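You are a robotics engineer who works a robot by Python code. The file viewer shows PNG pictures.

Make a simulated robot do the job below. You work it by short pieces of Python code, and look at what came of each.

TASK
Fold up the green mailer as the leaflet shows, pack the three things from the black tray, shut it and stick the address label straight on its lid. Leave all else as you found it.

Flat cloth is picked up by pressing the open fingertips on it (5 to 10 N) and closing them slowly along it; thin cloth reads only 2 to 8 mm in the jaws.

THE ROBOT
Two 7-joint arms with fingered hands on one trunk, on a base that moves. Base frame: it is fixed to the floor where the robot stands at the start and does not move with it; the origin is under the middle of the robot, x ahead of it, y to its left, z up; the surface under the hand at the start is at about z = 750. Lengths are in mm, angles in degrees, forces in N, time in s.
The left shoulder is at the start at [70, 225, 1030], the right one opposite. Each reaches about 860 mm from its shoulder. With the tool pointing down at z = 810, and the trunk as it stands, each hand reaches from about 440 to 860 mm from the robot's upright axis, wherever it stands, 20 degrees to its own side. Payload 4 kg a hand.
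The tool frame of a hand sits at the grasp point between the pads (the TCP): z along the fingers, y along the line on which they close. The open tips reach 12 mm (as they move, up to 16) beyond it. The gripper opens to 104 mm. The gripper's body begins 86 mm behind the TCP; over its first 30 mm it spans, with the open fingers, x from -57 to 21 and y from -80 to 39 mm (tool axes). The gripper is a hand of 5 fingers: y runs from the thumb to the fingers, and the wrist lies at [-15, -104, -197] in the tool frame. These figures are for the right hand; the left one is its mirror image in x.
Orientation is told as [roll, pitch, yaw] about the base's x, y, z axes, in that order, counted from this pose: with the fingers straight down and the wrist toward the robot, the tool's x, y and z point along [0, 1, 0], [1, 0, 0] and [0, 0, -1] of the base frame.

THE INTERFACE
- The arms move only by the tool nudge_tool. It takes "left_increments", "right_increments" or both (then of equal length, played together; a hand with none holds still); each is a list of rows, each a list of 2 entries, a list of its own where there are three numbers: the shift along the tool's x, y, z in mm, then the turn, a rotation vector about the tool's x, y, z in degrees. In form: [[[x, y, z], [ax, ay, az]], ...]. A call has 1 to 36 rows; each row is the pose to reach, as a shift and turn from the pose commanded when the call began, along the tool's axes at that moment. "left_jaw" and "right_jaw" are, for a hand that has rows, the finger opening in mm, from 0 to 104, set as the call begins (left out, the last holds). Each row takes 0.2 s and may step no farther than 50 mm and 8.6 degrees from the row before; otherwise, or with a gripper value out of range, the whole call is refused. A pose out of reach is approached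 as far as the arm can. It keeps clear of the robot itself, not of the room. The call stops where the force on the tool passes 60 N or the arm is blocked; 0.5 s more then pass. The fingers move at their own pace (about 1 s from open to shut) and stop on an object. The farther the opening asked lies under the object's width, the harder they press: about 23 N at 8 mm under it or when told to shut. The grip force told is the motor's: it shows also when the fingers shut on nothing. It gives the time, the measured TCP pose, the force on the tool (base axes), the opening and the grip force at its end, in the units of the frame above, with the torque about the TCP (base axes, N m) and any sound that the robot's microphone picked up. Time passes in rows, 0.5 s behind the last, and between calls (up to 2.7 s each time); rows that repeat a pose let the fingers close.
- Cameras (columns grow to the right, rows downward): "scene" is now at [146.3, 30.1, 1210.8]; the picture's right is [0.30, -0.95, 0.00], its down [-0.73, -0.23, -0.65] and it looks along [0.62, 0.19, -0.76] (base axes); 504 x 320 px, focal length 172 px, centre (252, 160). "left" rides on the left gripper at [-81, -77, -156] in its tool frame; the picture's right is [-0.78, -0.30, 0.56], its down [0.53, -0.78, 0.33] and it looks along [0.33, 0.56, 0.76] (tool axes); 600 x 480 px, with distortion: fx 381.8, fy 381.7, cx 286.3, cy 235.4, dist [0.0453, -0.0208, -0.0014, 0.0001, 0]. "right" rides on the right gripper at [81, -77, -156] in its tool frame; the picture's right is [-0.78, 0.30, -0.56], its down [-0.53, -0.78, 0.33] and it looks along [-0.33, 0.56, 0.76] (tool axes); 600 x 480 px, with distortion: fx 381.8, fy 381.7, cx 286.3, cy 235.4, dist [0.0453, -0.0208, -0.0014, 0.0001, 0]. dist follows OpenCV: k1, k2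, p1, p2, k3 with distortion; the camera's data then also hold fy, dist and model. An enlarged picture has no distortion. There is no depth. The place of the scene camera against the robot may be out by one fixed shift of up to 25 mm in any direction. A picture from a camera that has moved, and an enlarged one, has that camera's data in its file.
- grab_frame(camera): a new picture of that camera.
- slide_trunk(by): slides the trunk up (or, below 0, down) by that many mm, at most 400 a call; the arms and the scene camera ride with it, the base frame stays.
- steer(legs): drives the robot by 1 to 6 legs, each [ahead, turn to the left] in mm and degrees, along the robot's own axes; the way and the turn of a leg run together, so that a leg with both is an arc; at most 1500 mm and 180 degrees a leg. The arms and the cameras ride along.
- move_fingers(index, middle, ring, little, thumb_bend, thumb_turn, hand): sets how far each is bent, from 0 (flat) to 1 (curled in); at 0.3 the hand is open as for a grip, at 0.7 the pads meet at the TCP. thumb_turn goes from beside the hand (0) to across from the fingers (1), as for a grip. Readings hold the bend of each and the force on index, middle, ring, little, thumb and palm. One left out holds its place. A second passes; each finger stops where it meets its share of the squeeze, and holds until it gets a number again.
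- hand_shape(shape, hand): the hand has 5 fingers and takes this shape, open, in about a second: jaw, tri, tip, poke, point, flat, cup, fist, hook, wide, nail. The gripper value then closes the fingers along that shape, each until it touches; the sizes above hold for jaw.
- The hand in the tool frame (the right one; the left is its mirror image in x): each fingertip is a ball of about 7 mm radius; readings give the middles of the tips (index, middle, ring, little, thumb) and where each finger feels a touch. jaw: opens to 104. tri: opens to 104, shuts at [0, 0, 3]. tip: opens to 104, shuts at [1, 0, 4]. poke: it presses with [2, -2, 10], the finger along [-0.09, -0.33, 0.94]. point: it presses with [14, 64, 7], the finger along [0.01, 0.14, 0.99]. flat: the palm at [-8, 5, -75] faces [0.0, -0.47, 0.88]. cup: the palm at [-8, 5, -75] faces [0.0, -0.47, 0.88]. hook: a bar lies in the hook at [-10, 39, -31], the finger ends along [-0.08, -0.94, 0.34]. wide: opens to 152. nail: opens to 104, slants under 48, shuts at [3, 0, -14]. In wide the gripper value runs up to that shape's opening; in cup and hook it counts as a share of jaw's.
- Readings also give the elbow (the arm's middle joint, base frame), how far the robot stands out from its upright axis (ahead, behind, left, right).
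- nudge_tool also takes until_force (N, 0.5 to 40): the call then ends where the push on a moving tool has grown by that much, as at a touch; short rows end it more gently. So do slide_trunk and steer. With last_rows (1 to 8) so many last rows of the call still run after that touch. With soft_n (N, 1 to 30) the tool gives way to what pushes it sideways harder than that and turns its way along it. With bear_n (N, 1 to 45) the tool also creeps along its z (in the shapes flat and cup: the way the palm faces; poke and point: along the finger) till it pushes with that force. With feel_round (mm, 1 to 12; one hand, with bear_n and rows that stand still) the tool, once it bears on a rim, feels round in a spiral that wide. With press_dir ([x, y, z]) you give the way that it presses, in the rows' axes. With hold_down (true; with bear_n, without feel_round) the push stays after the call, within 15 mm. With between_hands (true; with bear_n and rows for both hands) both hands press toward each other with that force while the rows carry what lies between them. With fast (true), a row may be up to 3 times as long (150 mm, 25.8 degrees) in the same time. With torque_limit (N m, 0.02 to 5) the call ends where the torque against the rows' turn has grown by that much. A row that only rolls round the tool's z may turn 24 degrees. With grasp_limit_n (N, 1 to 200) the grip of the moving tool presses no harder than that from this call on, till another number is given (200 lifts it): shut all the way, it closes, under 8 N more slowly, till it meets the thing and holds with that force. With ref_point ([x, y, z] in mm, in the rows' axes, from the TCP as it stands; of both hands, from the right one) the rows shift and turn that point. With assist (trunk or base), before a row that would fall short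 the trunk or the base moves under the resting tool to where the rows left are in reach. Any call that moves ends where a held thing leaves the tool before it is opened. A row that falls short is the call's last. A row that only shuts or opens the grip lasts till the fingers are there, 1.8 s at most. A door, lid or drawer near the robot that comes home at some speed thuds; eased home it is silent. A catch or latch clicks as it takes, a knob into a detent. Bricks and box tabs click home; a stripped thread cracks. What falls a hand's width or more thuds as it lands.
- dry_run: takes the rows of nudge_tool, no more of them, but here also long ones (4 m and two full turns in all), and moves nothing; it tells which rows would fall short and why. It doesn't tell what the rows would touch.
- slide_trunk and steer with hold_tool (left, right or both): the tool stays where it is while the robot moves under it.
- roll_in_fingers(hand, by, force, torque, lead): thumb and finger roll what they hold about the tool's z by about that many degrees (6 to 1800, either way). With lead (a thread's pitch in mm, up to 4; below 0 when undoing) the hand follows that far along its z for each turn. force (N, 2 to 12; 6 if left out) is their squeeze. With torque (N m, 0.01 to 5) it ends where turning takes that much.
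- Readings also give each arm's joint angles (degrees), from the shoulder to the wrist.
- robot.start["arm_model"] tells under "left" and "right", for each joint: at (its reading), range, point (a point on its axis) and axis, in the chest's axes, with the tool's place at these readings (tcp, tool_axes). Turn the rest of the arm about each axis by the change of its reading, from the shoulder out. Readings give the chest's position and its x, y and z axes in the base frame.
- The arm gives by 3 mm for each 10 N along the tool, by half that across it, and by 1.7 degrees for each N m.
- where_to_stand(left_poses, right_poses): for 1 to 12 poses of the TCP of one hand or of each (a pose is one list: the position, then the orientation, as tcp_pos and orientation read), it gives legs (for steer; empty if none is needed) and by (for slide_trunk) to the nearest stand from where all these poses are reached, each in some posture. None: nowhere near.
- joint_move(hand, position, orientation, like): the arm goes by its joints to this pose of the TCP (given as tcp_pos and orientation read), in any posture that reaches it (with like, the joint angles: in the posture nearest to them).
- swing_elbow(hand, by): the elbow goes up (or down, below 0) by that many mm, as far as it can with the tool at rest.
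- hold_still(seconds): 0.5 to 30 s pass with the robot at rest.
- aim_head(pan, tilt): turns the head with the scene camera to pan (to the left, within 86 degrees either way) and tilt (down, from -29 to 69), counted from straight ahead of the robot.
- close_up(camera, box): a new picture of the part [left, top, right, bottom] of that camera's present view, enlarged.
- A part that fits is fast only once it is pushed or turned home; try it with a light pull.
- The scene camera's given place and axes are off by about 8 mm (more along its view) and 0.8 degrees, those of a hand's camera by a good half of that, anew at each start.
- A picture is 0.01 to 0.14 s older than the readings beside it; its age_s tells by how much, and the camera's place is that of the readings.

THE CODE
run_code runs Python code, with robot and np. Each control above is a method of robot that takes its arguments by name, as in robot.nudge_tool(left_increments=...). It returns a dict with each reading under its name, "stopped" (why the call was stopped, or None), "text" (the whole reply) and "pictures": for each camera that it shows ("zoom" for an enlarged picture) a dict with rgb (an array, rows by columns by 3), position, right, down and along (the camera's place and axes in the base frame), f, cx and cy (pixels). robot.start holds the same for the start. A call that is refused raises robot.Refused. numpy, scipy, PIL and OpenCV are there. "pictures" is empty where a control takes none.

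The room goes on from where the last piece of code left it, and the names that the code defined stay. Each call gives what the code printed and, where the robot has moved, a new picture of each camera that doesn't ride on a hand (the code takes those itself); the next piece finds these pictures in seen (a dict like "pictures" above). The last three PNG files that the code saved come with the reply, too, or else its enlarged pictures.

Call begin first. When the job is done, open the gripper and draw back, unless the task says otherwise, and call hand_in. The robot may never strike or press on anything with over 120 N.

Request:
begin()

```text
The code runs in /workdir/runs/start0.
time_s: 0.0
left_tcp_pos: [469.3, 305.7, 1009.2]
left_orientation: [0.0, 0.0, 0.0]
left_force: [-0.4, -1.2, -0.7]
left_ft_torque: [-0.03, 0.03, 0.0]
left_gripper_width: 104.2
left_grasp_force: 0.0
left_shape: jaw
left_bend: [0.3, 0.3, 0.3, 0.3, 0.3, 0.97]
left_finger forces: [0.0, 0.0, 0.1, 0.1, 0.0, 0.0]
left_fingertips: [[-6.0, 58.4, 2.7], [11.0, 59.0, 4.0], [28.1, 60.2, 0.4], [43.1, 56.7, -18.7], [-0.2, -59.4, 2.1]]
left_joint angles: [66.7, 54.7, -21.4, 119.6, 68.2, -115.1, 40.4]
left_elbow: [258.4, 490.9, 971.5]
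right_tcp_pos: [604.0, -82.9, 1026.5]
right_orientation: [0.0, 0.1, 0.1]
right_force: [0.3, 0.2, -0.1]
right_ft_torque: [-0.02, 0.0, -0.02]
right_gripper_width: 103.3
right_grasp_force: 0.1
right_shape: jaw
right_bend: [0.3, 0.3, 0.3, 0.3, 0.3, 0.97]
right_finger forces: [0.1, 0.0, 0.1, 0.1, 0.0, 0.0]
right_fingertips: [[6.0, 58.3, 2.4], [-11.4, 59.0, 3.2], [-28.7, 58.9, 0.2], [-42.9, 57.4, -19.0], [-0.7, -59.4, 1.9]]
right_joint angles: [88.4, 18.7, -51.4, 87.9, 50.7, -108.1, 49.9]
right_elbow: [388.1, -316.3, 1034.1]
trunk travel left (down, up): [-525.0, 415.0]
robot x, y, heading: [-1.3, -1.7, 0.0]
stands out: [681.0, 270.0, 572.0, 394.0]
chest position: [0.6, 0.7, 1029.5]
chest axes: [[1.0, 0.0, -0.0002], [0.0, 1.0, -0.0001], [0.0002, 0.0001, 1.0]]
head pan, tilt: [17.3, 49.4]
at 0 s; pictures: scene
```

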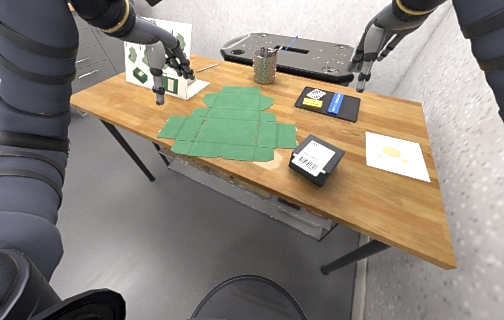

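```python
import numpy as np, json
from PIL import Image
print(robot.start.keys())
for k,v in robot.start.items():
    if k not in ('pictures','text'): print(k, v)
def save(p,name,scale=1):
    im=Image.fromarray(p['rgb'])
    if scale!=1: im=im.resize((int(im.width*scale),int(im.height*scale)),Image.LANCZOS)
    im.save(name)
r=robot.close_up(camera='scene',box=[110,10,220,110]); save(r['pictures']['zoom'],'a.png')
print({k:v for k,v in r['pictures']['zoom'].items() if k!='rgb'}, r['pictures']['zoom']['rgb'].shape)
r=robot.close_up(camera='scene',box=[150,75,310,175]); save(r['pictures']['zoom'],'b.png')
r=robot.close_up(camera='scene',box=[280,75,440,195]); save(r['pictures']['zoom'],'c.png')
```

```text
dict_keys(['stopped', 'text', 'time_s', 'left_tcp_pos', 'left_orientation', 'left_force', 'left_ft_torque', 'left_gripper_width', 'left_grasp_force', 'left_shape', 'left_bend', 'left_finger forces', 'left_fingertips', 'left_joint angles', 'left_elbow', 'right_tcp_pos', 'right_orientation', 'right_force', 'right_ft_torque', 'right_gripper_width', 'right_grasp_force', 'right_shape', 'right_bend', 'right_finger forces', 'right_fingertips', 'right_joint angles', 'right_elbow', 'trunk travel left (down, up)', 'robot x, y, heading', 'stands out', 'chest position', 'chest axes', 'head pan, tilt', 'pictures', 'arm_model'])
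stopped None
time_s 0.0
left_tcp_pos [469.3, 305.7, 1009.2]
left_orientation [0.0, 0.0, 0.0]
left_force [-0.4, -1.2, -0.7]
left_ft_torque [-0.03, 0.03, 0.0]
left_gripper_width 104.2
left_grasp_force 0.0
left_shape jaw
left_bend [0.3, 0.3, 0.3, 0.3, 0.3, 0.97]
left_finger forces [0.0, 0.0, 0.1, 0.1, 0.0, 0.0]
left_fingertips [[-6.0, 58.4, 2.7], [11.0, 59.0, 4.0], [28.1, 60.2, 0.4], [43.1, 56.7, -18.7], [-0.2, -59.4, 2.1]]
left_joint angles [66.7, 54.7, -21.4, 119.6, 68.2, -115.1, 40.4]
left_elbow [258.4, 490.9, 971.5]
right_tcp_pos [604.0, -82.9, 1026.5]
right_orientation [0.0, 0.1, 0.1]
right_force [0.3, 0.2, -0.1]
right_ft_torque [-0.02, 0.0, -0.02]
right_gripper_width 103.3
right_grasp_force 0.1
right_shape jaw
right_bend [0.3, 0.3, 0.3, 0.3, 0.3, 0.97]
right_finger forces [0.1, 0.0, 0.1, 0.1, 0.0, 0.0]
right_fingertips [[6.0, 58.3, 2.4], [-11.4, 59.0, 3.2], [-28.7, 58.9, 0.2], [-42.9, 57.4, -19.0], [-0.7, -59.4, 1.9]]
right_joint angles [88.4, 18.7, -51.4, 87.9, 50.7, -108.1, 49.9]
right_elbow [388.1, -316.3, 1034.1]
trunk travel left (down, up) [-525.0, 415.0]
robot x, y, heading [-1.3, -1.7, 0.0]
stands out [681.0, 270.0, 572.0, 394.0]
chest position [0.6, 0.7, 1029.5]
chest axes [[1.0, 0.0, -0.0002], [0.0, 1.0, -0.0001], [0.0002, 0.0001, 1.0]]
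head pan, tilt [17.3, 49.4]
arm_model {'left': {'at': [66.66, 54.68, -21.38, 119.63, 68.19, -115.12, 40.4], 'range': [[-66.0, 170.0], [-23.0, 147.0], [-147.0, 147.0], [2.0, 144.0], [-164.0, 164.0], [-115.0, 115.0], [-172.0, 172.0]], 'point': [[69.8, 154.9, 0.1], [69.8, 224.9, 0.1], [122.4, 305.7, -22.6], [257.8, 489.9, -60.7], [302.7, 443.8, 17.4], [365.0, 320.2, 176.4], [398.1, 320.2, 132.4]], 'axis': [[0.0, -1.0, -0.0001], [0.396, -0.0001, 0.9182], [-0.5308, -0.816, 0.2288], [0.5533, -0.5382, -0.6357], [-0.2955, 0.5867, -0.754], [-0.5175, -0.7617, -0.3899], [-0.6016, -0.0001, 0.7988]], 'slides': [False, False, False, False, False, False, False], 'tcp': [469.4, 305.2, -20.9], 'tool_axes': [[-0.0003, 1.0, -0.0001], [1.0, 0.0003, -0.0002], [-0.0002, -0.0001, -1.0]]}, 'right': {'at': [88.4, 18.69, -51.37, 87.87, 50.66, -108.07, 49.93], 'range': [[-66.0, 170.0], [-23.0, 147.0], [-147.0, 147.0], [2.0, 144.0], [-164.0, 164.0], [-115.0, 115.0], [-172.0, 172.0]], 'point': [[69.8, -155.1, 0.1], [69.8, -225.1, 0.1], [163.6, -256.8, -2.5], [387.6, -316.1, 3.7], [436.4, -250.8, 63.8], [500.2, -97.5, 193.6], [533.3, -97.5, 149.7]], 'axis': [[0.0, -1.0, -0.0001], [-0.0277, 0.0001, -0.9996], [0.9469, -0.3204, -0.0263], [-0.1783, -0.5914, 0.7864], [0.3026, 0.7275, 0.6158], [0.6111, -0.6439, 0.4604], [0.6014, -0.0004, -0.7989]], 'slides': [False, False, False, False, False, False, False], 'tcp': [604.5, -82.6, -3.7], 'tool_axes': [[0.0004, 1.0, -0.0002], [1.0, -0.0004, -0.0005], [-0.0005, -0.0002, -1.0]]}}
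{'position': array([ 146.3,   30.1, 1210.8]), 'right': array([ 2.975e-01, -9.547e-01,  1.000e-04]), 'down': array([-0.7255, -0.2261, -0.65  ]), 'along': array([ 0.6206,  0.1934, -0.7599]), 'f': 551.3, 'cx': 530.4, 'cy': 480.0, 'age_s': 0.085} (320, 504, 3)
at 0 s; pictures: a.png, b.png, c.png
```

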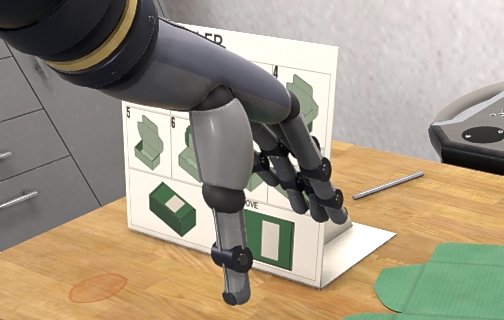

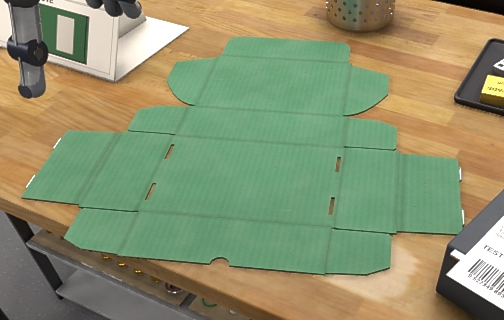

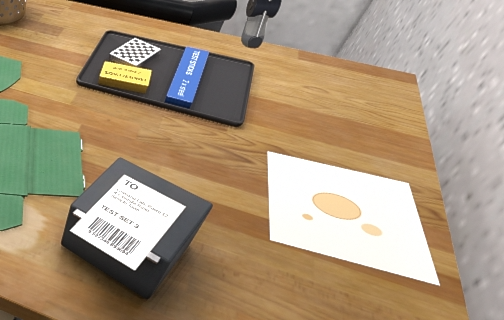

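```python
r=robot.grab_frame(camera='left'); pl=r['pictures']['left']; save(pl,'a.png')
r=robot.grab_frame(camera='right'); pr=r['pictures']['right']; save(pr,'b.png')
print({k:v for k,v in pl.items() if k!='rgb'})
print(r.keys()); print(r['text'])
```

```text
{'position': array([ 392.5,  224.5, 1163.1]), 'right': array([-0.2976, -0.775 , -0.5575]), 'down': array([-0.7763,  0.5364, -0.3311]), 'along': array([ 0.5556,  0.3342, -0.7613]), 'f': 381.8, 'cx': 286.3, 'cy': 235.4, 'fy': 381.7, 'dist': array([ 0.0453, -0.0208, -0.0014,  0.0001,  0.    ]), 'model': 'radial', 'age_s': 0.1}
dict_keys(['stopped', 'text', 'taken', 'pictures'])
taken
at 0 s; pictures: a.png, b.png
```

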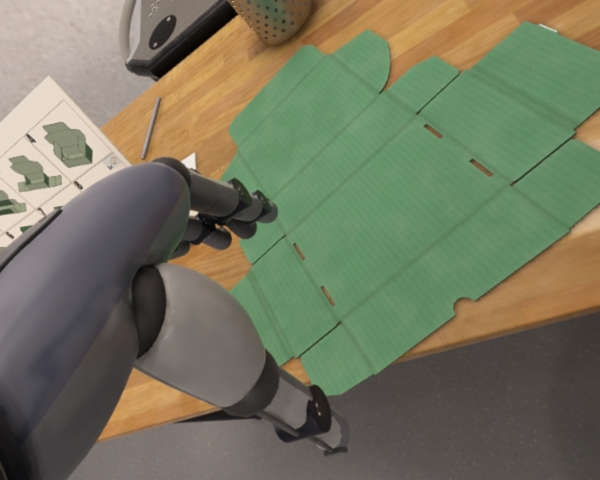

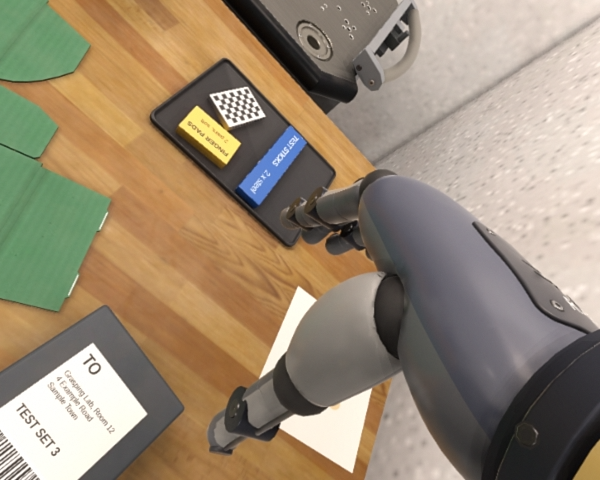

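```python
from scipy.spatial.transform import Rotation as Rot, Slerp
import cv2, time
np.set_printoptions(precision=1, suppress=True, linewidth=150)
R0=np.array([[0,1,0],[1,0,0],[0,0,-1.]]).T
def ori2R(o): return Rot.from_euler('xyz',o,degrees=True).as_matrix()@R0
def R2ori(R): return Rot.from_matrix(R@R0.T).as_euler('xyz',degrees=True)
S={'last':robot.start}
CMD={}
def sync(r=None,hands=('left','right')):
    r=r or S['last']
    for h in hands: CMD[h]=(np.array(r[h+'_tcp_pos'],float),ori2R(r[h+'_orientation']))
sync()
def upd(r):
    if 'left_tcp_pos' in r: S['last']=r
    return r
def st(r=None,hands=('left','right')):
    r=r or S['last']
    for h in hands:
        print(h,'pos',np.array(r[h+'_tcp_pos']),'ori',np.array(r[h+'_orientation']),'F',np.array(r[h+'_force']),'w',r[h+'_gripper_width'],'gf',r[h+'_grasp_force'],'ff',r[h+'_finger forces'])
    if r.get('stopped'): print('STOPPED:',r['stopped'])
    for k in r:
        if 'sound' in k or 'heard' in k: print(k,r[k])
def interp(p0,Ra,p1,Rb,step=30,astep=7.5,n=None):
    rv=Rot.from_matrix(Ra.T@Rb).as_rotvec()
    if n is None:
        n=max(1,int(np.ceil(np.linalg.norm(p1-p0)/step)),int(np.ceil(np.degrees(np.linalg.norm(rv))/astep)))
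    return [(p0+(p1-p0)*i/n, Ra@Rot.from_rotvec(rv*i/n).as_matrix()) for i in range(1,n+1)]
def rows_of(h,poses):
    p0,Ra=CMD[h]
    return [[list(map(float,Ra.T@(p-p0))),list(map(float,np.degrees(Rot.from_matrix(Ra.T@R).as_rotvec())))] for p,R in poses]
def path(h,wps,step=30,astep=7.5):
    p,R=CMD[h]; out=[]
    for q,Q in wps:
        q=np.array(q,float); Q=R if Q is None else (ori2R(Q) if np.ndim(Q)==1 else Q)
        out+=interp(p,R,q,Q,step,astep); p,R=q,Q
    return out
def play(left=None,right=None,**kw):
    P={h:list(v) for h,v in (('left',left),('right',right)) if v is not None}
    n=max(len(v) for v in P.values())
    for h in P: P[h]+= [P[h][-1]]*(n-len(P[h]))
    for i in range(0,n,36):
        a={h+'_increments':rows_of(h,P[h][i:i+36]) for h in P}
        r=upd(robot.nudge_tool(**a,**kw))
        for h in P: CMD[h]=P[h][i:i+36][-1]
        if r['stopped']:
            sync(r,tuple(P)); print('STOP:',r['stopped']); break
        for h in P:
            e=np.linalg.norm(np.array(r[h+'_tcp_pos'])-CMD[h][0])
            if e>8: print('NOTE',h,'off by',round(e,1))
    return r
def go(h,*wps,step=30,astep=7.5,jaw=None,**kw):
    if jaw is not None: kw[h+'_jaw']=jaw
    return play(**{h:path(h,wps,step,astep)},**kw)
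def dry(h,*wps):
    p,R=CMD[h]; poses=[]
    for q,Q in wps:
        Q=R if Q is None else (ori2R(Q) if np.ndim(Q)==1 else Q); poses.append((np.array(q,float),Q)); R=Q
    r=robot.dry_run(**{h+'_increments':rows_of(h,poses)}); print(r['text']); return r
def grab(c):
    return robot.grab_frame(camera=c)['pictures'][c]
def zoom(c,box):
    return robot.close_up(camera=c,box=list(map(int,box)))['pictures']['zoom']
def ray(p,u,v):
    if 'dist' in p and p.get('dist') is not None:
        K=np.array([[p['f'],0,p['cx']],[0,p.get('fy',p['f']),p['cy']],[0,0,1]])
        x,y=cv2.undistortPoints(np.array([[[u,v]]],float),K,np.array(p['dist'],float))[0,0]
    else: x,y=(u-p['cx'])/p['f'],(v-p['cy'])/p['f']
    d=x*np.array(p['right'])+y*np.array(p['down'])+np.array(p['along'])
    return np.array(p['position'],float),d/np.linalg.norm(d)
def onz(p,u,v,z=750):
    o,d=ray(p,u,v); return o+d*(z-o[2])/d[2]
def proj(p,X):
    X=np.atleast_2d(np.array(X,float))-p['position']
    c=np.stack([X@p['right'],X@p['down'],X@p['along']],1)
    x,y=c[:,0]/c[:,2],c[:,1]/c[:,2]
    if 'dist' in p and p.get('dist') is not None:
        k1,k2,p1,p2,k3=p['dist']; r2=x*x+y*y; f=1+k1*r2+k2*r2*r2
        x,y=x*f+2*p1*x*y+p2*(r2+2*x*x), y*f+p1*(r2+2*y*y)+2*p2*x*y
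    return np.stack([p['f']*x+p['cx'],p.get('fy',p['f'])*y+p['cy']],1)
def tri(obs):
    A=np.zeros((3,3));b=np.zeros(3)
    for p,u,v in obs:
        o,d=ray(p,u,v); M=np.eye(3)-np.outer(d,d); A+=M; b+=M@o
    X=np.linalg.solve(A,b)
    return X,[round(float(np.linalg.norm((np.eye(3)-np.outer(d,d))@(X-o))),1) for o,d in (ray(*x) for x in obs)]
def ortho(p,x0,x1,y0,y1,z=750,s=2.0,grid=50):
    # top view: up = +x, left = +y
    H=int((x1-x0)*s);W=int((y1-y0)*s)
    xs=x1-(np.arange(H)+.5)/s; ys=y1-(np.arange(W)+.5)/s
    XX,YY=np.meshgrid(xs,ys,indexing='ij')
    uv=proj(p,np.stack([XX.ravel(),YY.ravel(),np.full(H*W,z)],1)).astype(np.float32)
    im=cv2.remap(p['rgb'],uv[:,0].reshape(H,W),uv[:,1].reshape(H,W),cv2.INTER_CUBIC)
    if grid:
        for x in range(int(np.ceil(x0/grid))*grid,int(x1)+1,grid):
            r=int((x1-x)*s); cv2.line(im,(0,r),(8,r),(255,0,0),1); cv2.putText(im,str(x),(10,r+4),0,0.4,(255,0,0),1)
            for y in range(int(np.ceil(y0/grid))*grid,int(y1)+1,grid):
                c=int((y1-y)*s); cv2.drawMarker(im,(c,r),(255,0,0),cv2.MARKER_CROSS,6,1)
        for y in range(int(np.ceil(y0/grid))*grid,int(y1)+1,grid):
            c=int((y1-y)*s); cv2.putText(im,str(y),(c-12,12),0,0.4,(255,0,0),1)
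    return im
def savea(a,name): Image.fromarray(a).save(name)
ps=robot.start['pictures']['scene']
for n,uv in dict(leaf_l=(126,82),leaf_r=(187,99),box_fl=(172,151),box_fr=(273,160),lid=(245,87),cup=(264,82),tray=(327,104),label=(317,170),paper=(397,156),tfl=(71,100),tfr=(456,268),tbr=(423,101)).items():
    print(n,onz(ps,*uv))
savea(ortho(ps,250,950,-500,700,s=1.0,grid=100),'a.png')
```

```text
leaf_l [ 870.1 1013.5  750. ]
leaf_r [811.8 581.2 750. ]
box_fl [476.6 441.7 750. ]
box_fr [544.6  76.8 750. ]
lid [1017.4  342.   750. ]
cup [1106.  257.  750.]
tray [974.4 -94.8 750. ]
label [545.4 -73.8 750. ]
paper [ 695.6 -344.1  750. ]
tfl [ 630.5 1131.1  750. ]
tfr [ 350.8 -395.7  750. ]
tbr [1145.  -550.3  750. ]
at 0 s; pictures: a.png
```

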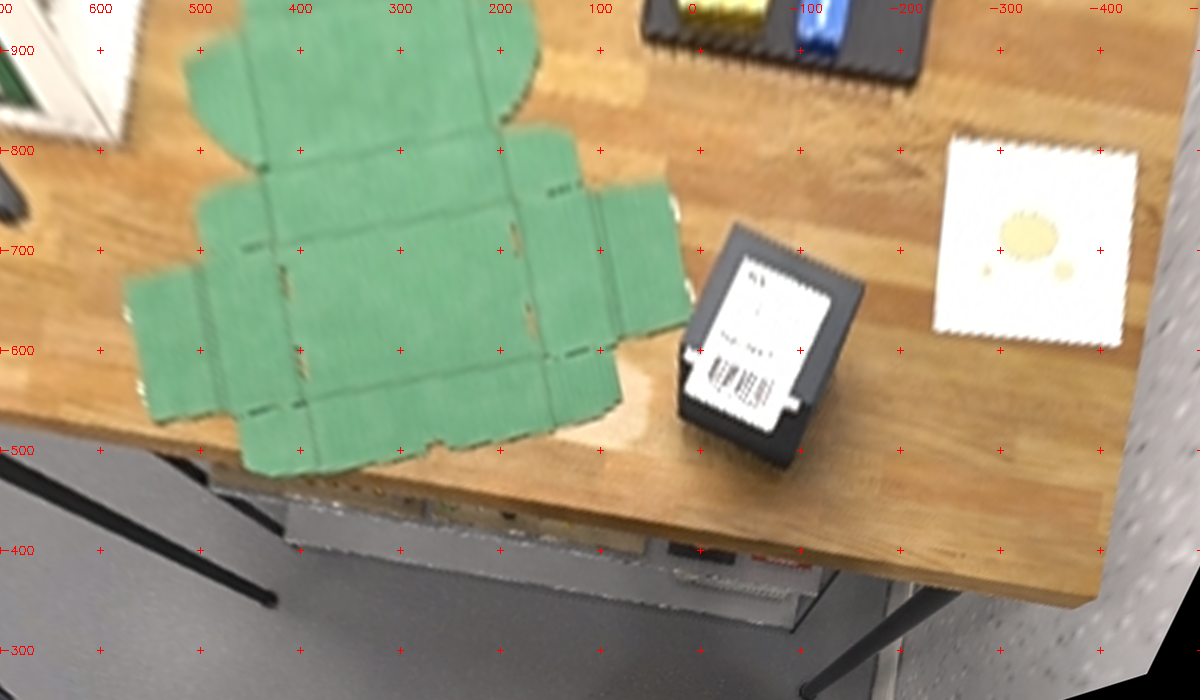

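```python
r=dry('left',([560,480,1030],[0,-20,45]))
```

```text
every row is in reach
left fingertips at the last pose, as now bent (base frame): [[604.0, 515.0, 1047.0], [593.0, 528.0, 1046.0], [580.0, 539.0, 1050.0], [563.0, 543.0, 1067.0], [522.0, 441.0, 1008.0]]
at 0 s; pictures: scene
```

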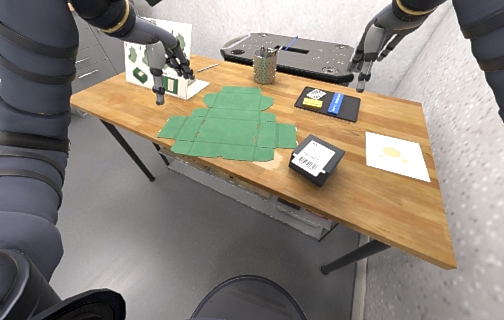

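```python
r=go('left',([560,480,1030],[0,-20,45])); st()
pl=grab('left'); save(pl,'a.png',1.5)
```

```text
left pos [ 559.7  479.8 1029.6] ori [  0.1 -20.1  44.9] F [ 0.   0.2 -0.4] w 104.2 gf 0.0 ff [0.0, 0.0, 0.1, 0.0, 0.0, 0.1]
right pos [ 604.2  -82.7 1026.3] ori [0.  0.2 0.1] F [ 0.3  0.6 -0.3] w 103.3 gf 0.0 ff [0.0, 0.0, 0.0, 0.1, 0.1, 0.1]
at 2 s; pictures: scene, a.png
```

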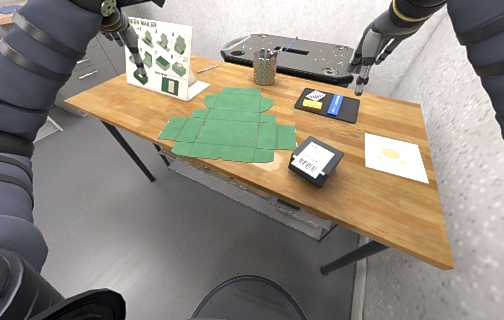

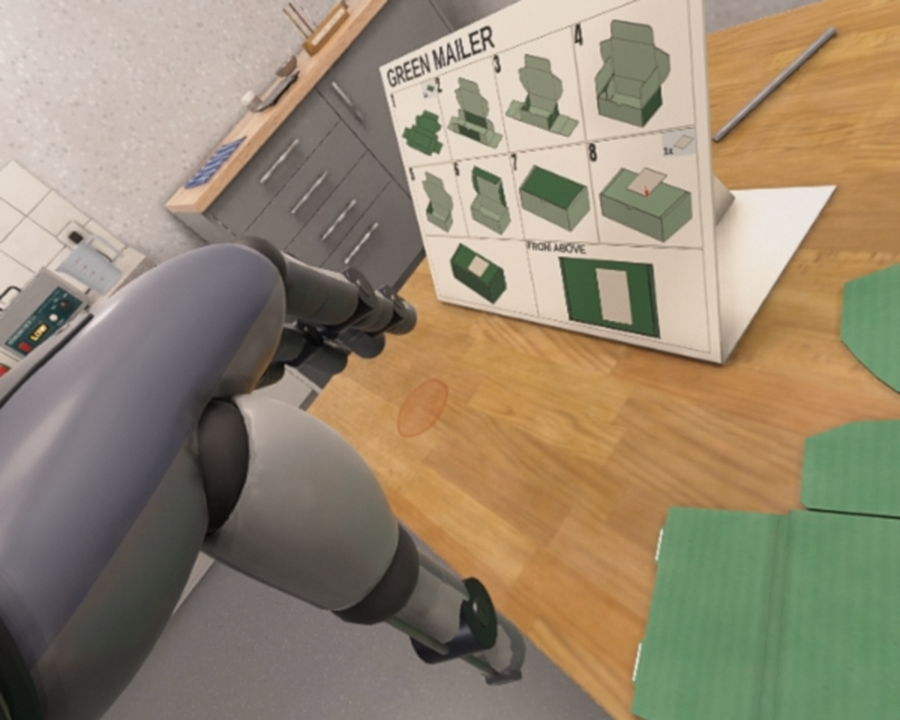

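```python
z1=zoom('left',[255,10,390,125]); save(z1,'a.png',1.6)
z2=zoom('left',[340,0,480,110]); save(z2,'b.png',1.6)
z3=zoom('left',[270,90,480,245]); save(z3,'c.png',1.8)
```

```text
at 2 s; pictures: a.png, b.png, c.png
```

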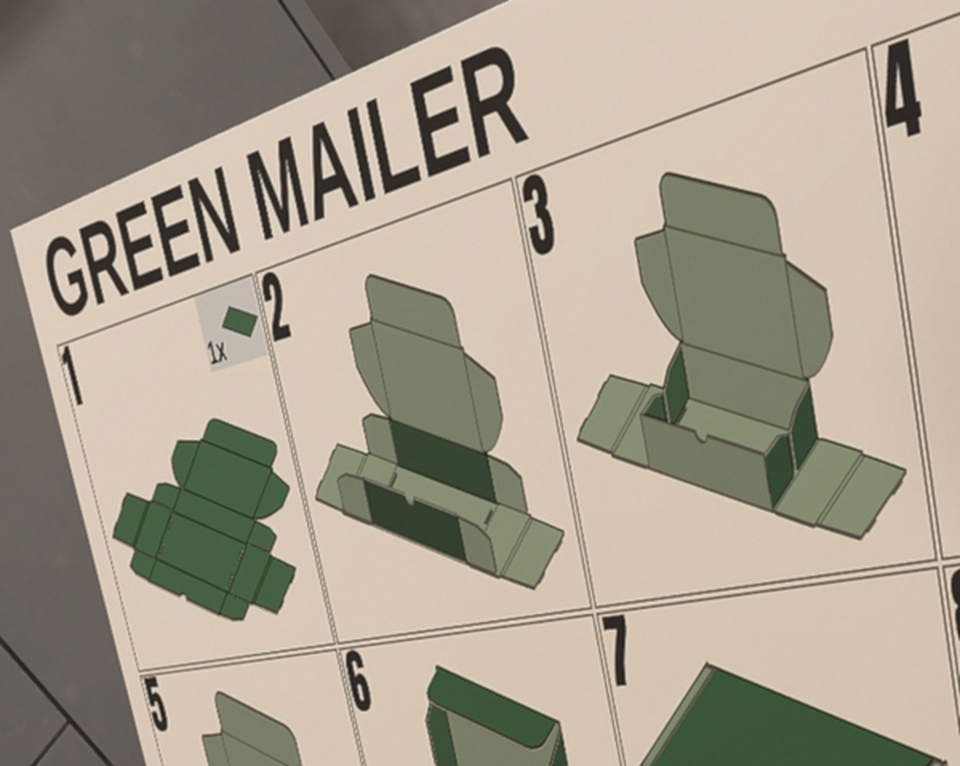

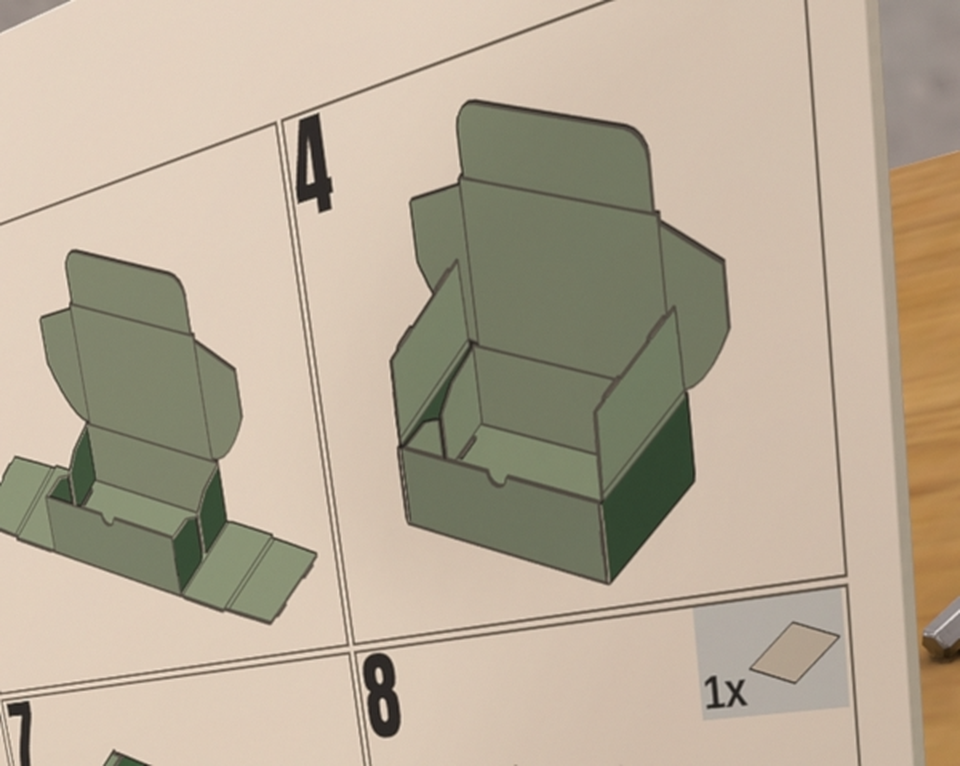

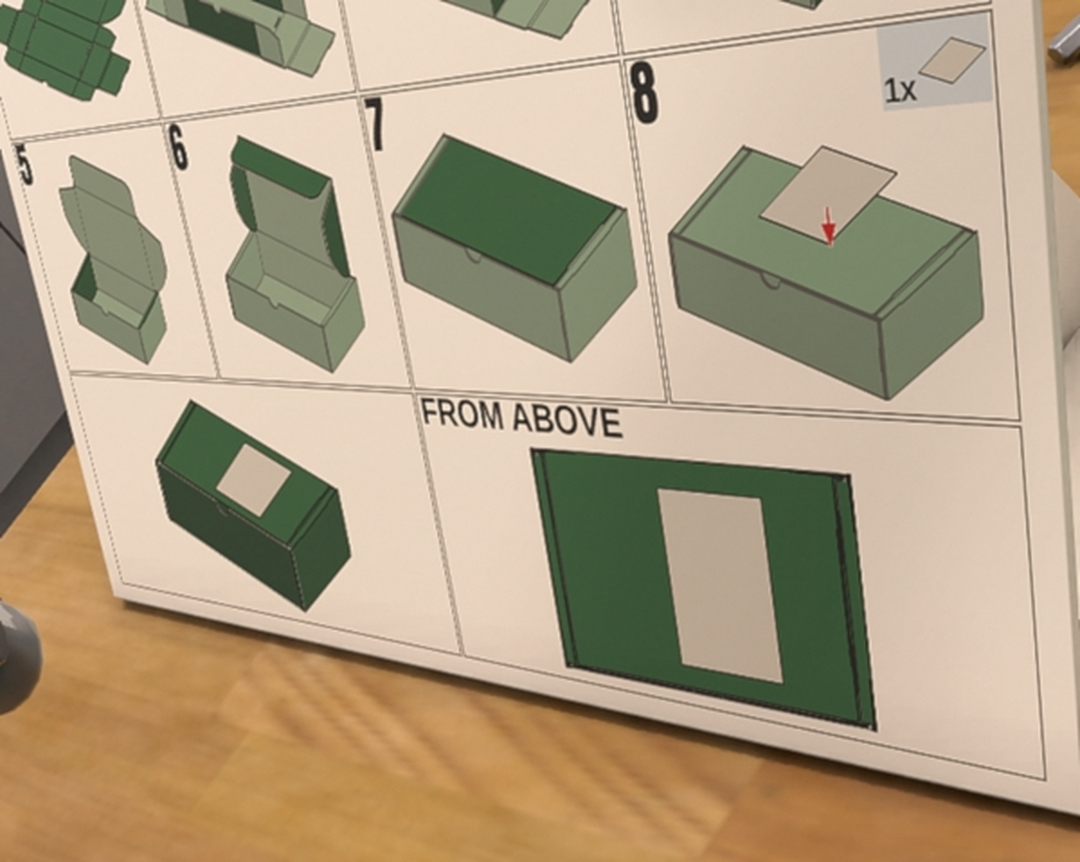

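```python
r=upd(robot.aim_head(pan=20,tilt=68)); save(r['pictures']['scene'] if 'scene' in r['pictures'] else grab('scene'),'a.png',2)
r=upd(robot.aim_head(pan=60,tilt=50)); save(grab('scene'),'b.png',2)
r=upd(robot.aim_head(pan=20,tilt=45)); 
print(r['text'])
```

```text
time_s: 6.1
left_tcp_pos: [559.4, 479.4, 1029.7]
left_orientation: [0.0, -20.1, 44.8]
left_force: [-0.3, -0.9, -0.8]
left_ft_torque: [0.01, 0.02, -0.01]
left_gripper_width: 104.2
left_grasp_force: 0.0
left_shape: jaw
left_bend: [0.3, 0.3, 0.3, 0.3, 0.3, 0.97]
left_finger forces: [0.1, 0.0, 0.0, 0.1, 0.0, 0.1]
left_fingertips: [[-6.0, 58.4, 2.7], [11.0, 59.0, 4.0], [28.1, 60.2, 0.4], [43.1, 56.7, -18.7], [-0.2, -59.4, 2.1]]
left_joint angles: [70.2, 63.8, -37.5, 106.5, 31.7, -104.0, 56.5]
left_elbow: [221.7, 516.1, 997.4]
right_tcp_pos: [604.2, -82.8, 1026.3]
right_orientation: [0.0, 0.2, 0.1]
right_force: [-0.1, -0.1, 1.2]
right_ft_torque: [-0.03, 0.0, 0.02]
right_gripper_width: 103.3
right_grasp_force: 0.2
right_shape: jaw
right_bend: [0.3, 0.3, 0.3, 0.3, 0.3, 0.97]
right_finger forces: [0.1, 0.0, 0.1, 0.0, 0.0, 0.0]
right_fingertips: [[6.0, 58.3, 2.4], [-11.4, 59.0, 3.2], [-28.7, 58.9, 0.2], [-42.9, 57.4, -19.0], [-0.7, -59.4, 1.9]]
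right_joint angles: [87.5, 19.0, -51.6, 88.6, 50.3, -107.6, 50.3]
right_elbow: [386.9, -315.8, 1036.2]
trunk travel left (down, up): [-532.0, 408.0]
robot x, y, heading: [-1.3, -1.7, 0.0]
stands out: [681.0, 270.0, 594.0, 396.0]
chest position: [-0.1, 0.7, 1037.1]
chest axes: [[1.0, 0.0, -0.0002], [0.0, 1.0, -0.0001], [0.0002, 0.0001, 1.0]]
head pan, tilt: [20.1, 45.0]
at 6 s; pictures: scene, a.png, b.png
```

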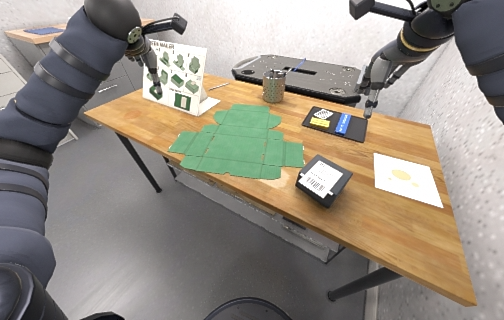

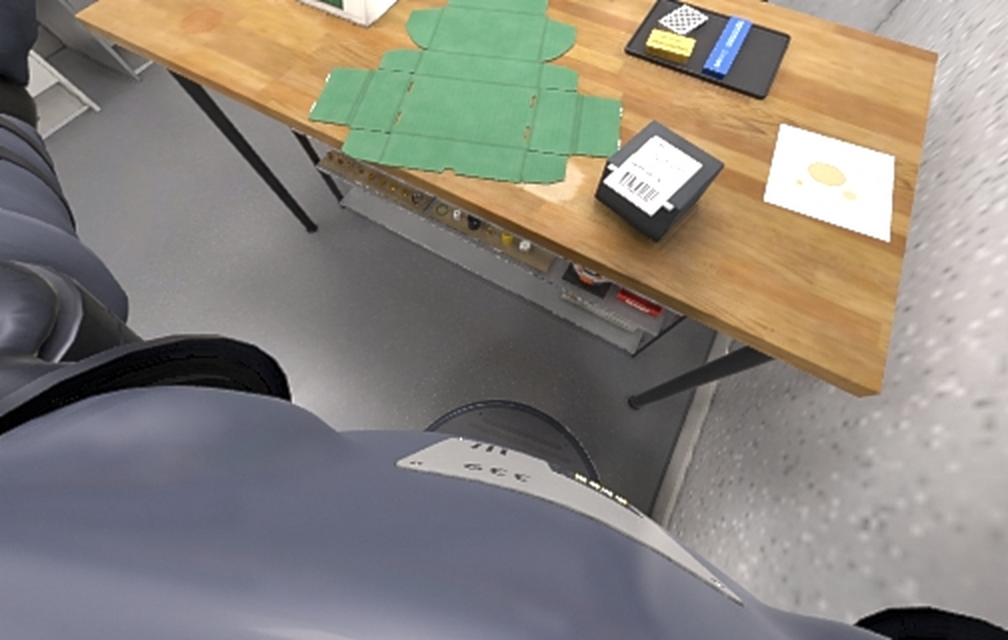

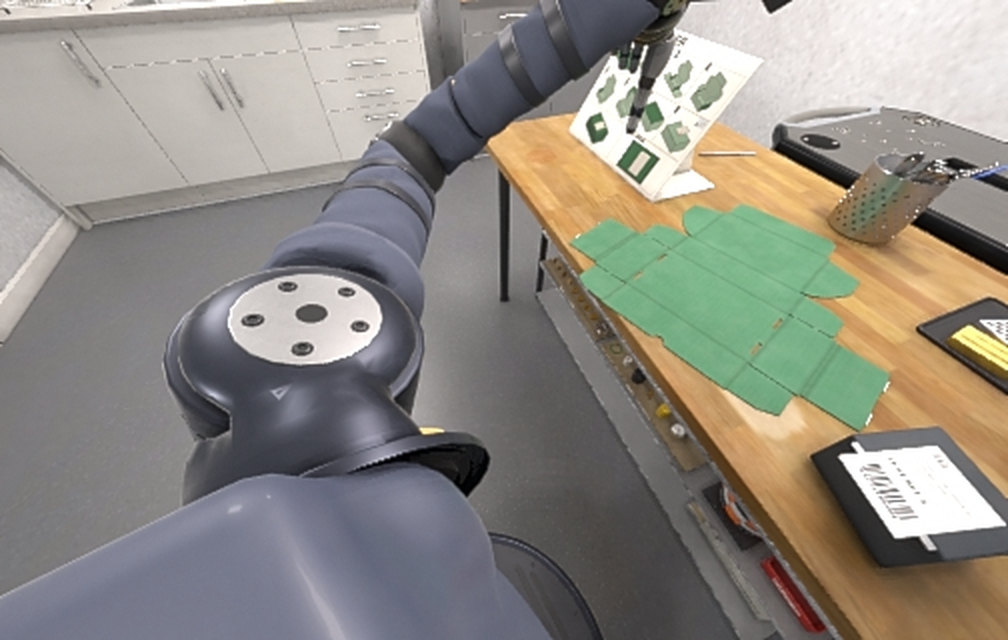

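```python
r=go('left',([540,400,1030],[0,0,20])); 
v1=grab('left'); save(v1,'a.png',1.6)
r=go('left',([660,400,1020],[0,15,30])); 
v2=grab('left'); save(v2,'b.png',1.6)
st()
savea(ortho(v1,430,1060,-20,620,s=1.6),'c.png')
```

```text
left pos [ 661.3  399.9 1019.5] ori [ 0.  15.3 30.2] F [-1.1  0.1 -0.2] w 104.2 gf 0.1 ff [0.0, 0.1, 0.0, 0.1, 0.0, 0.0]
right pos [ 603.8  -82.4 1026.6] ori [-0.1  0.1  0.1] F [-0.2  0.5 -0.8] w 103.3 gf 0.1 ff [0.0, 0.2, 0.1, 0.0, 0.0, 0.0]
at 9 s; pictures: scene, a.png, b.png, c.png
```

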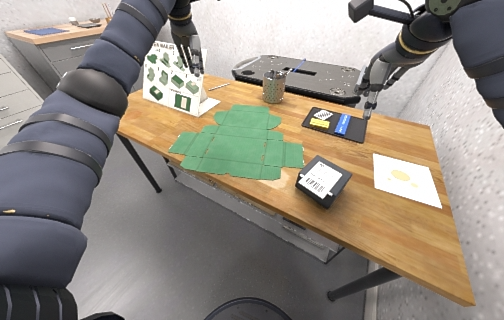

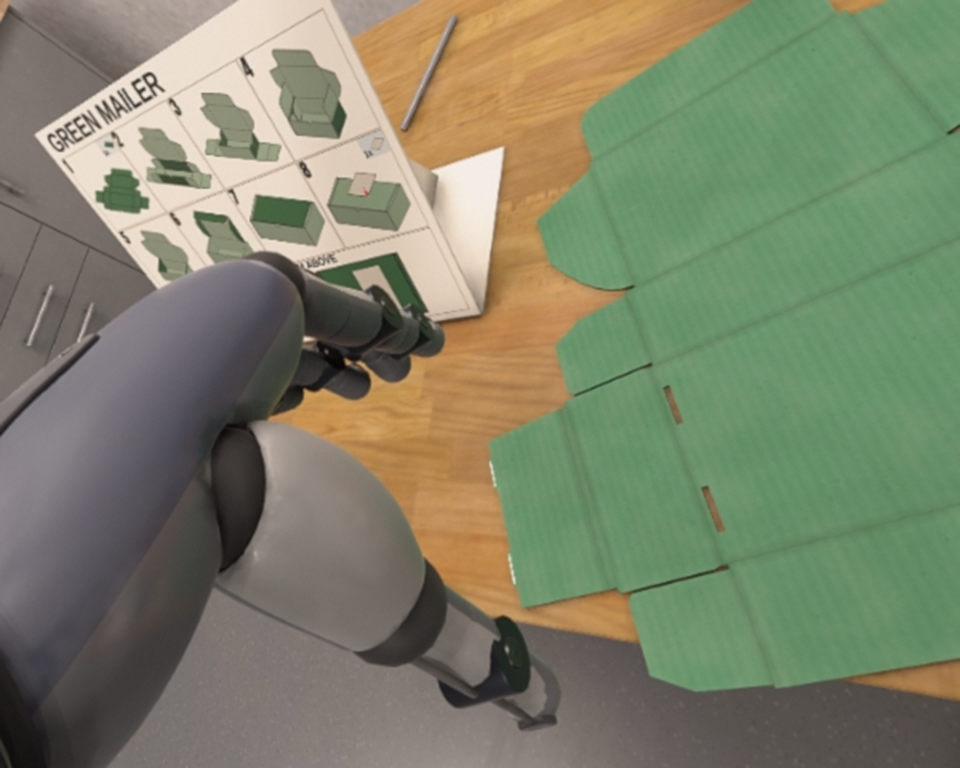

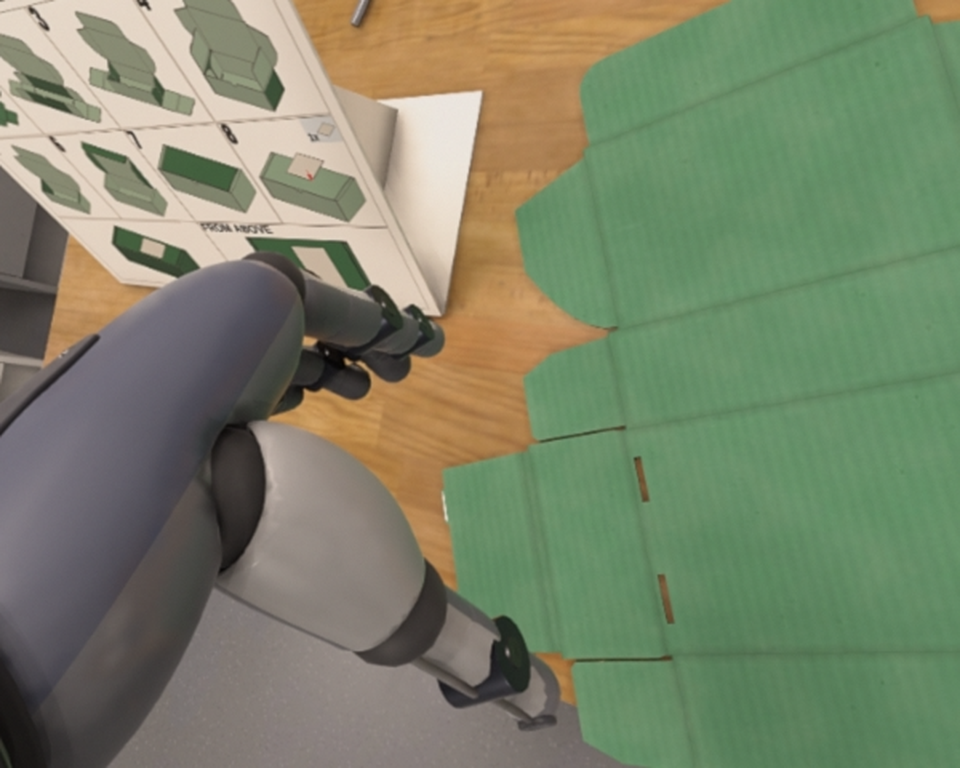

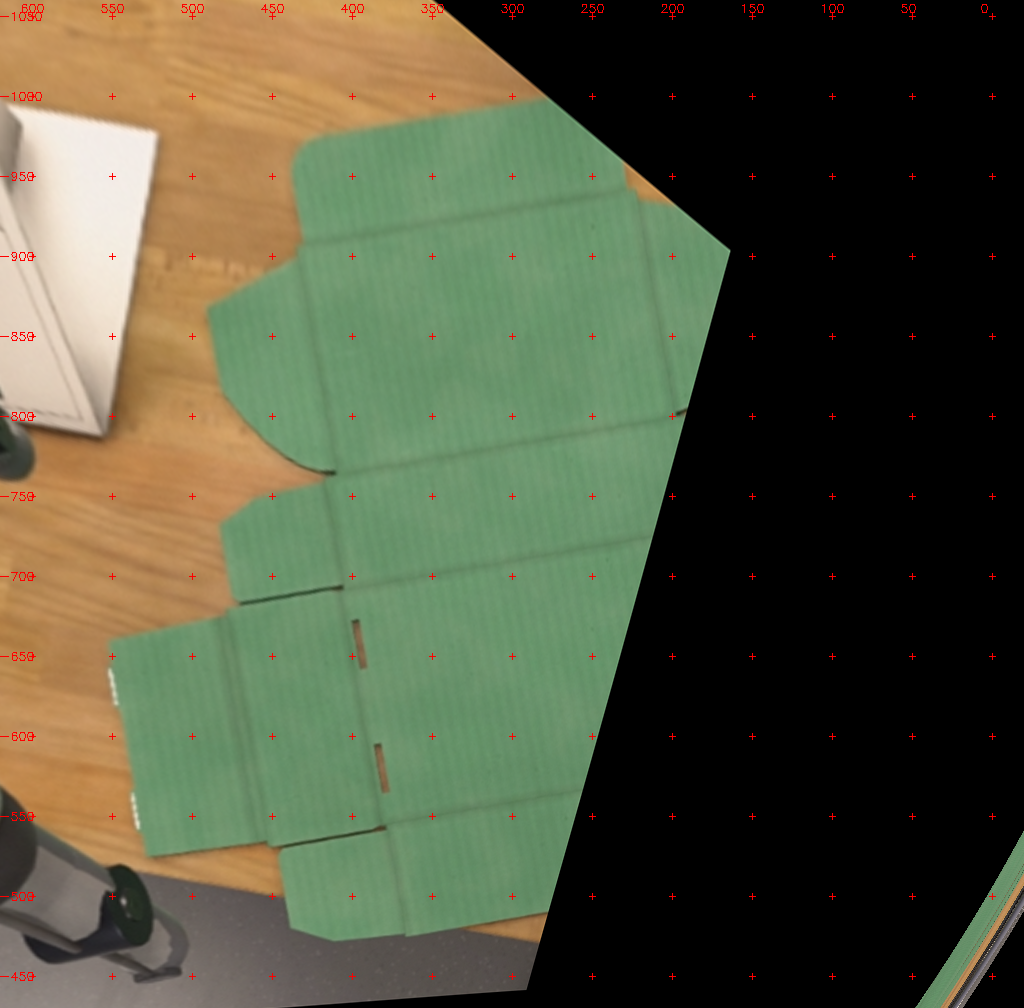

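```python
for a,b in [((667,387),(637,458)),((721,530),(671,622)),((540,220),(518,211)),((503,148),(481,92)),((490,440),(444,468)),((650,365),(624,428)),((835,12),(918,15))]:
    print(tri([(v1,a[0]/1.6,a[1]/1.6),(v2,b[0]/1.6,b[1]/1.6)]))
r=go('left',([600,330,1080],[0,12,10])); 
v3=grab('left'); save(v3,'a.png',1.6)
st()
savea(ortho(v3,430,1060,-20,620,s=1.6),'c.png')
```

```text
(array([670.1, 398.2, 752.4]), [1.8, 1.8])
(array([564.4, 379.4, 753.2]), [1.4, 1.4])
(array([863.7, 487.6, 752.6]), [1.8, 1.8])
(array([974.6, 523.5, 750.1]), [1.5, 1.5])
(array([658.9, 550.3, 752.8]), [1.6, 1.6])
(array([690.8, 407.3, 752.1]), [1.3, 1.3])
(array([941.7, 229.6, 751.7]), [0.5, 0.5])
left pos [ 600.1  329.  1078.3] ori [ 0.  12.   9.9] F [-0.5  0.3  1.1] w 104.2 gf 0.0 ff [0.0, 0.0, 0.0, 0.0, 0.0, 0.1]
right pos [ 604.1  -83.  1026.3] ori [0.  0.1 0.1] F [-0.4  0.3 -0.3] w 103.3 gf 0.1 ff [0.0, 0.0, 0.1, 0.0, 0.0, 0.0]
at 10 s; pictures: scene, a.png, c.png
```

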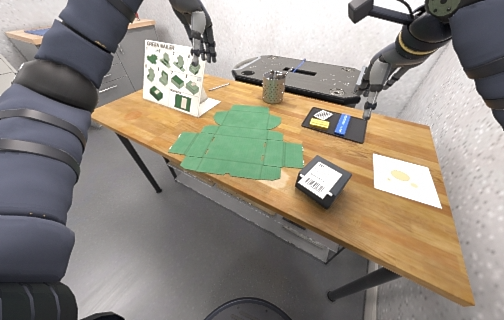

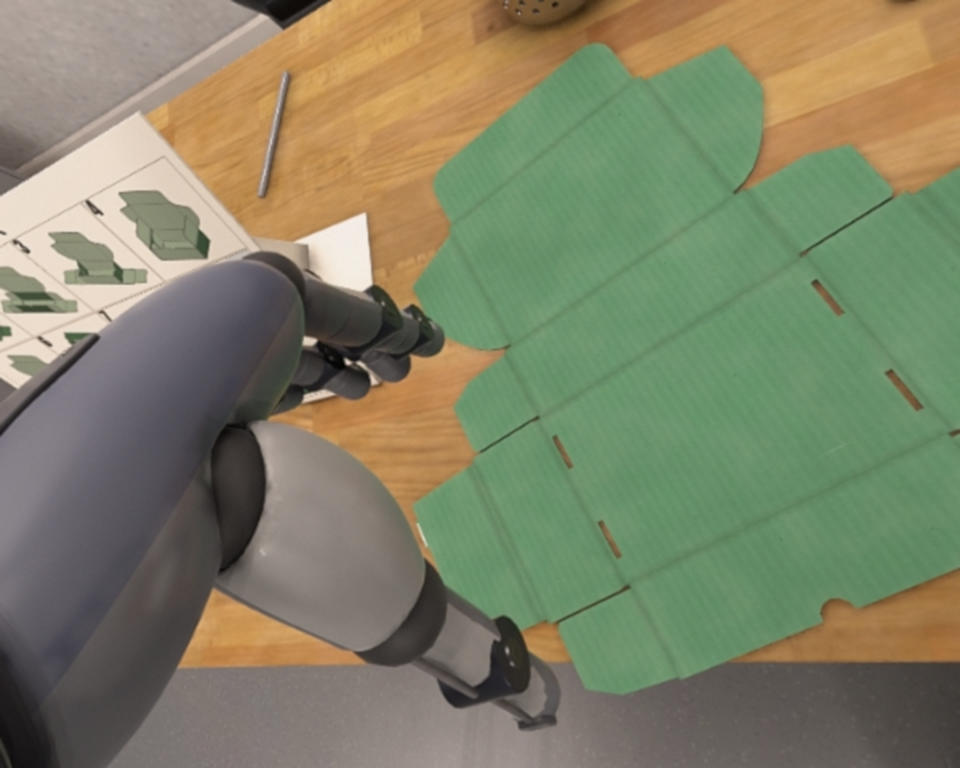

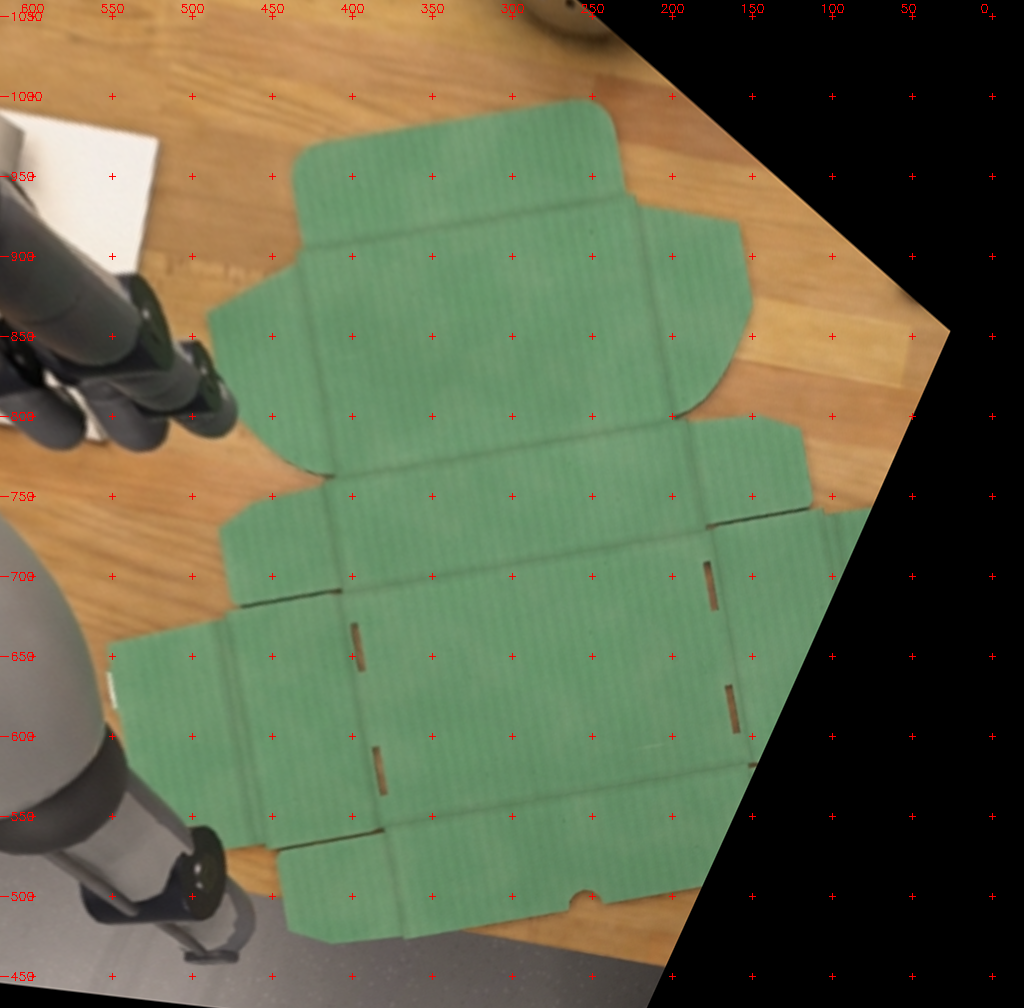

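```python
r=upd(robot.aim_head(pan=86,tilt=35)); p=grab('scene'); save(p,'a.png',2); pL=p
r=upd(robot.aim_head(pan=-70,tilt=60)); p=grab('scene'); save(p,'b.png',2); pR=p
r=upd(robot.aim_head(pan=0,tilt=50))
```

```text
at 17 s; pictures: scene, a.png, b.png
```

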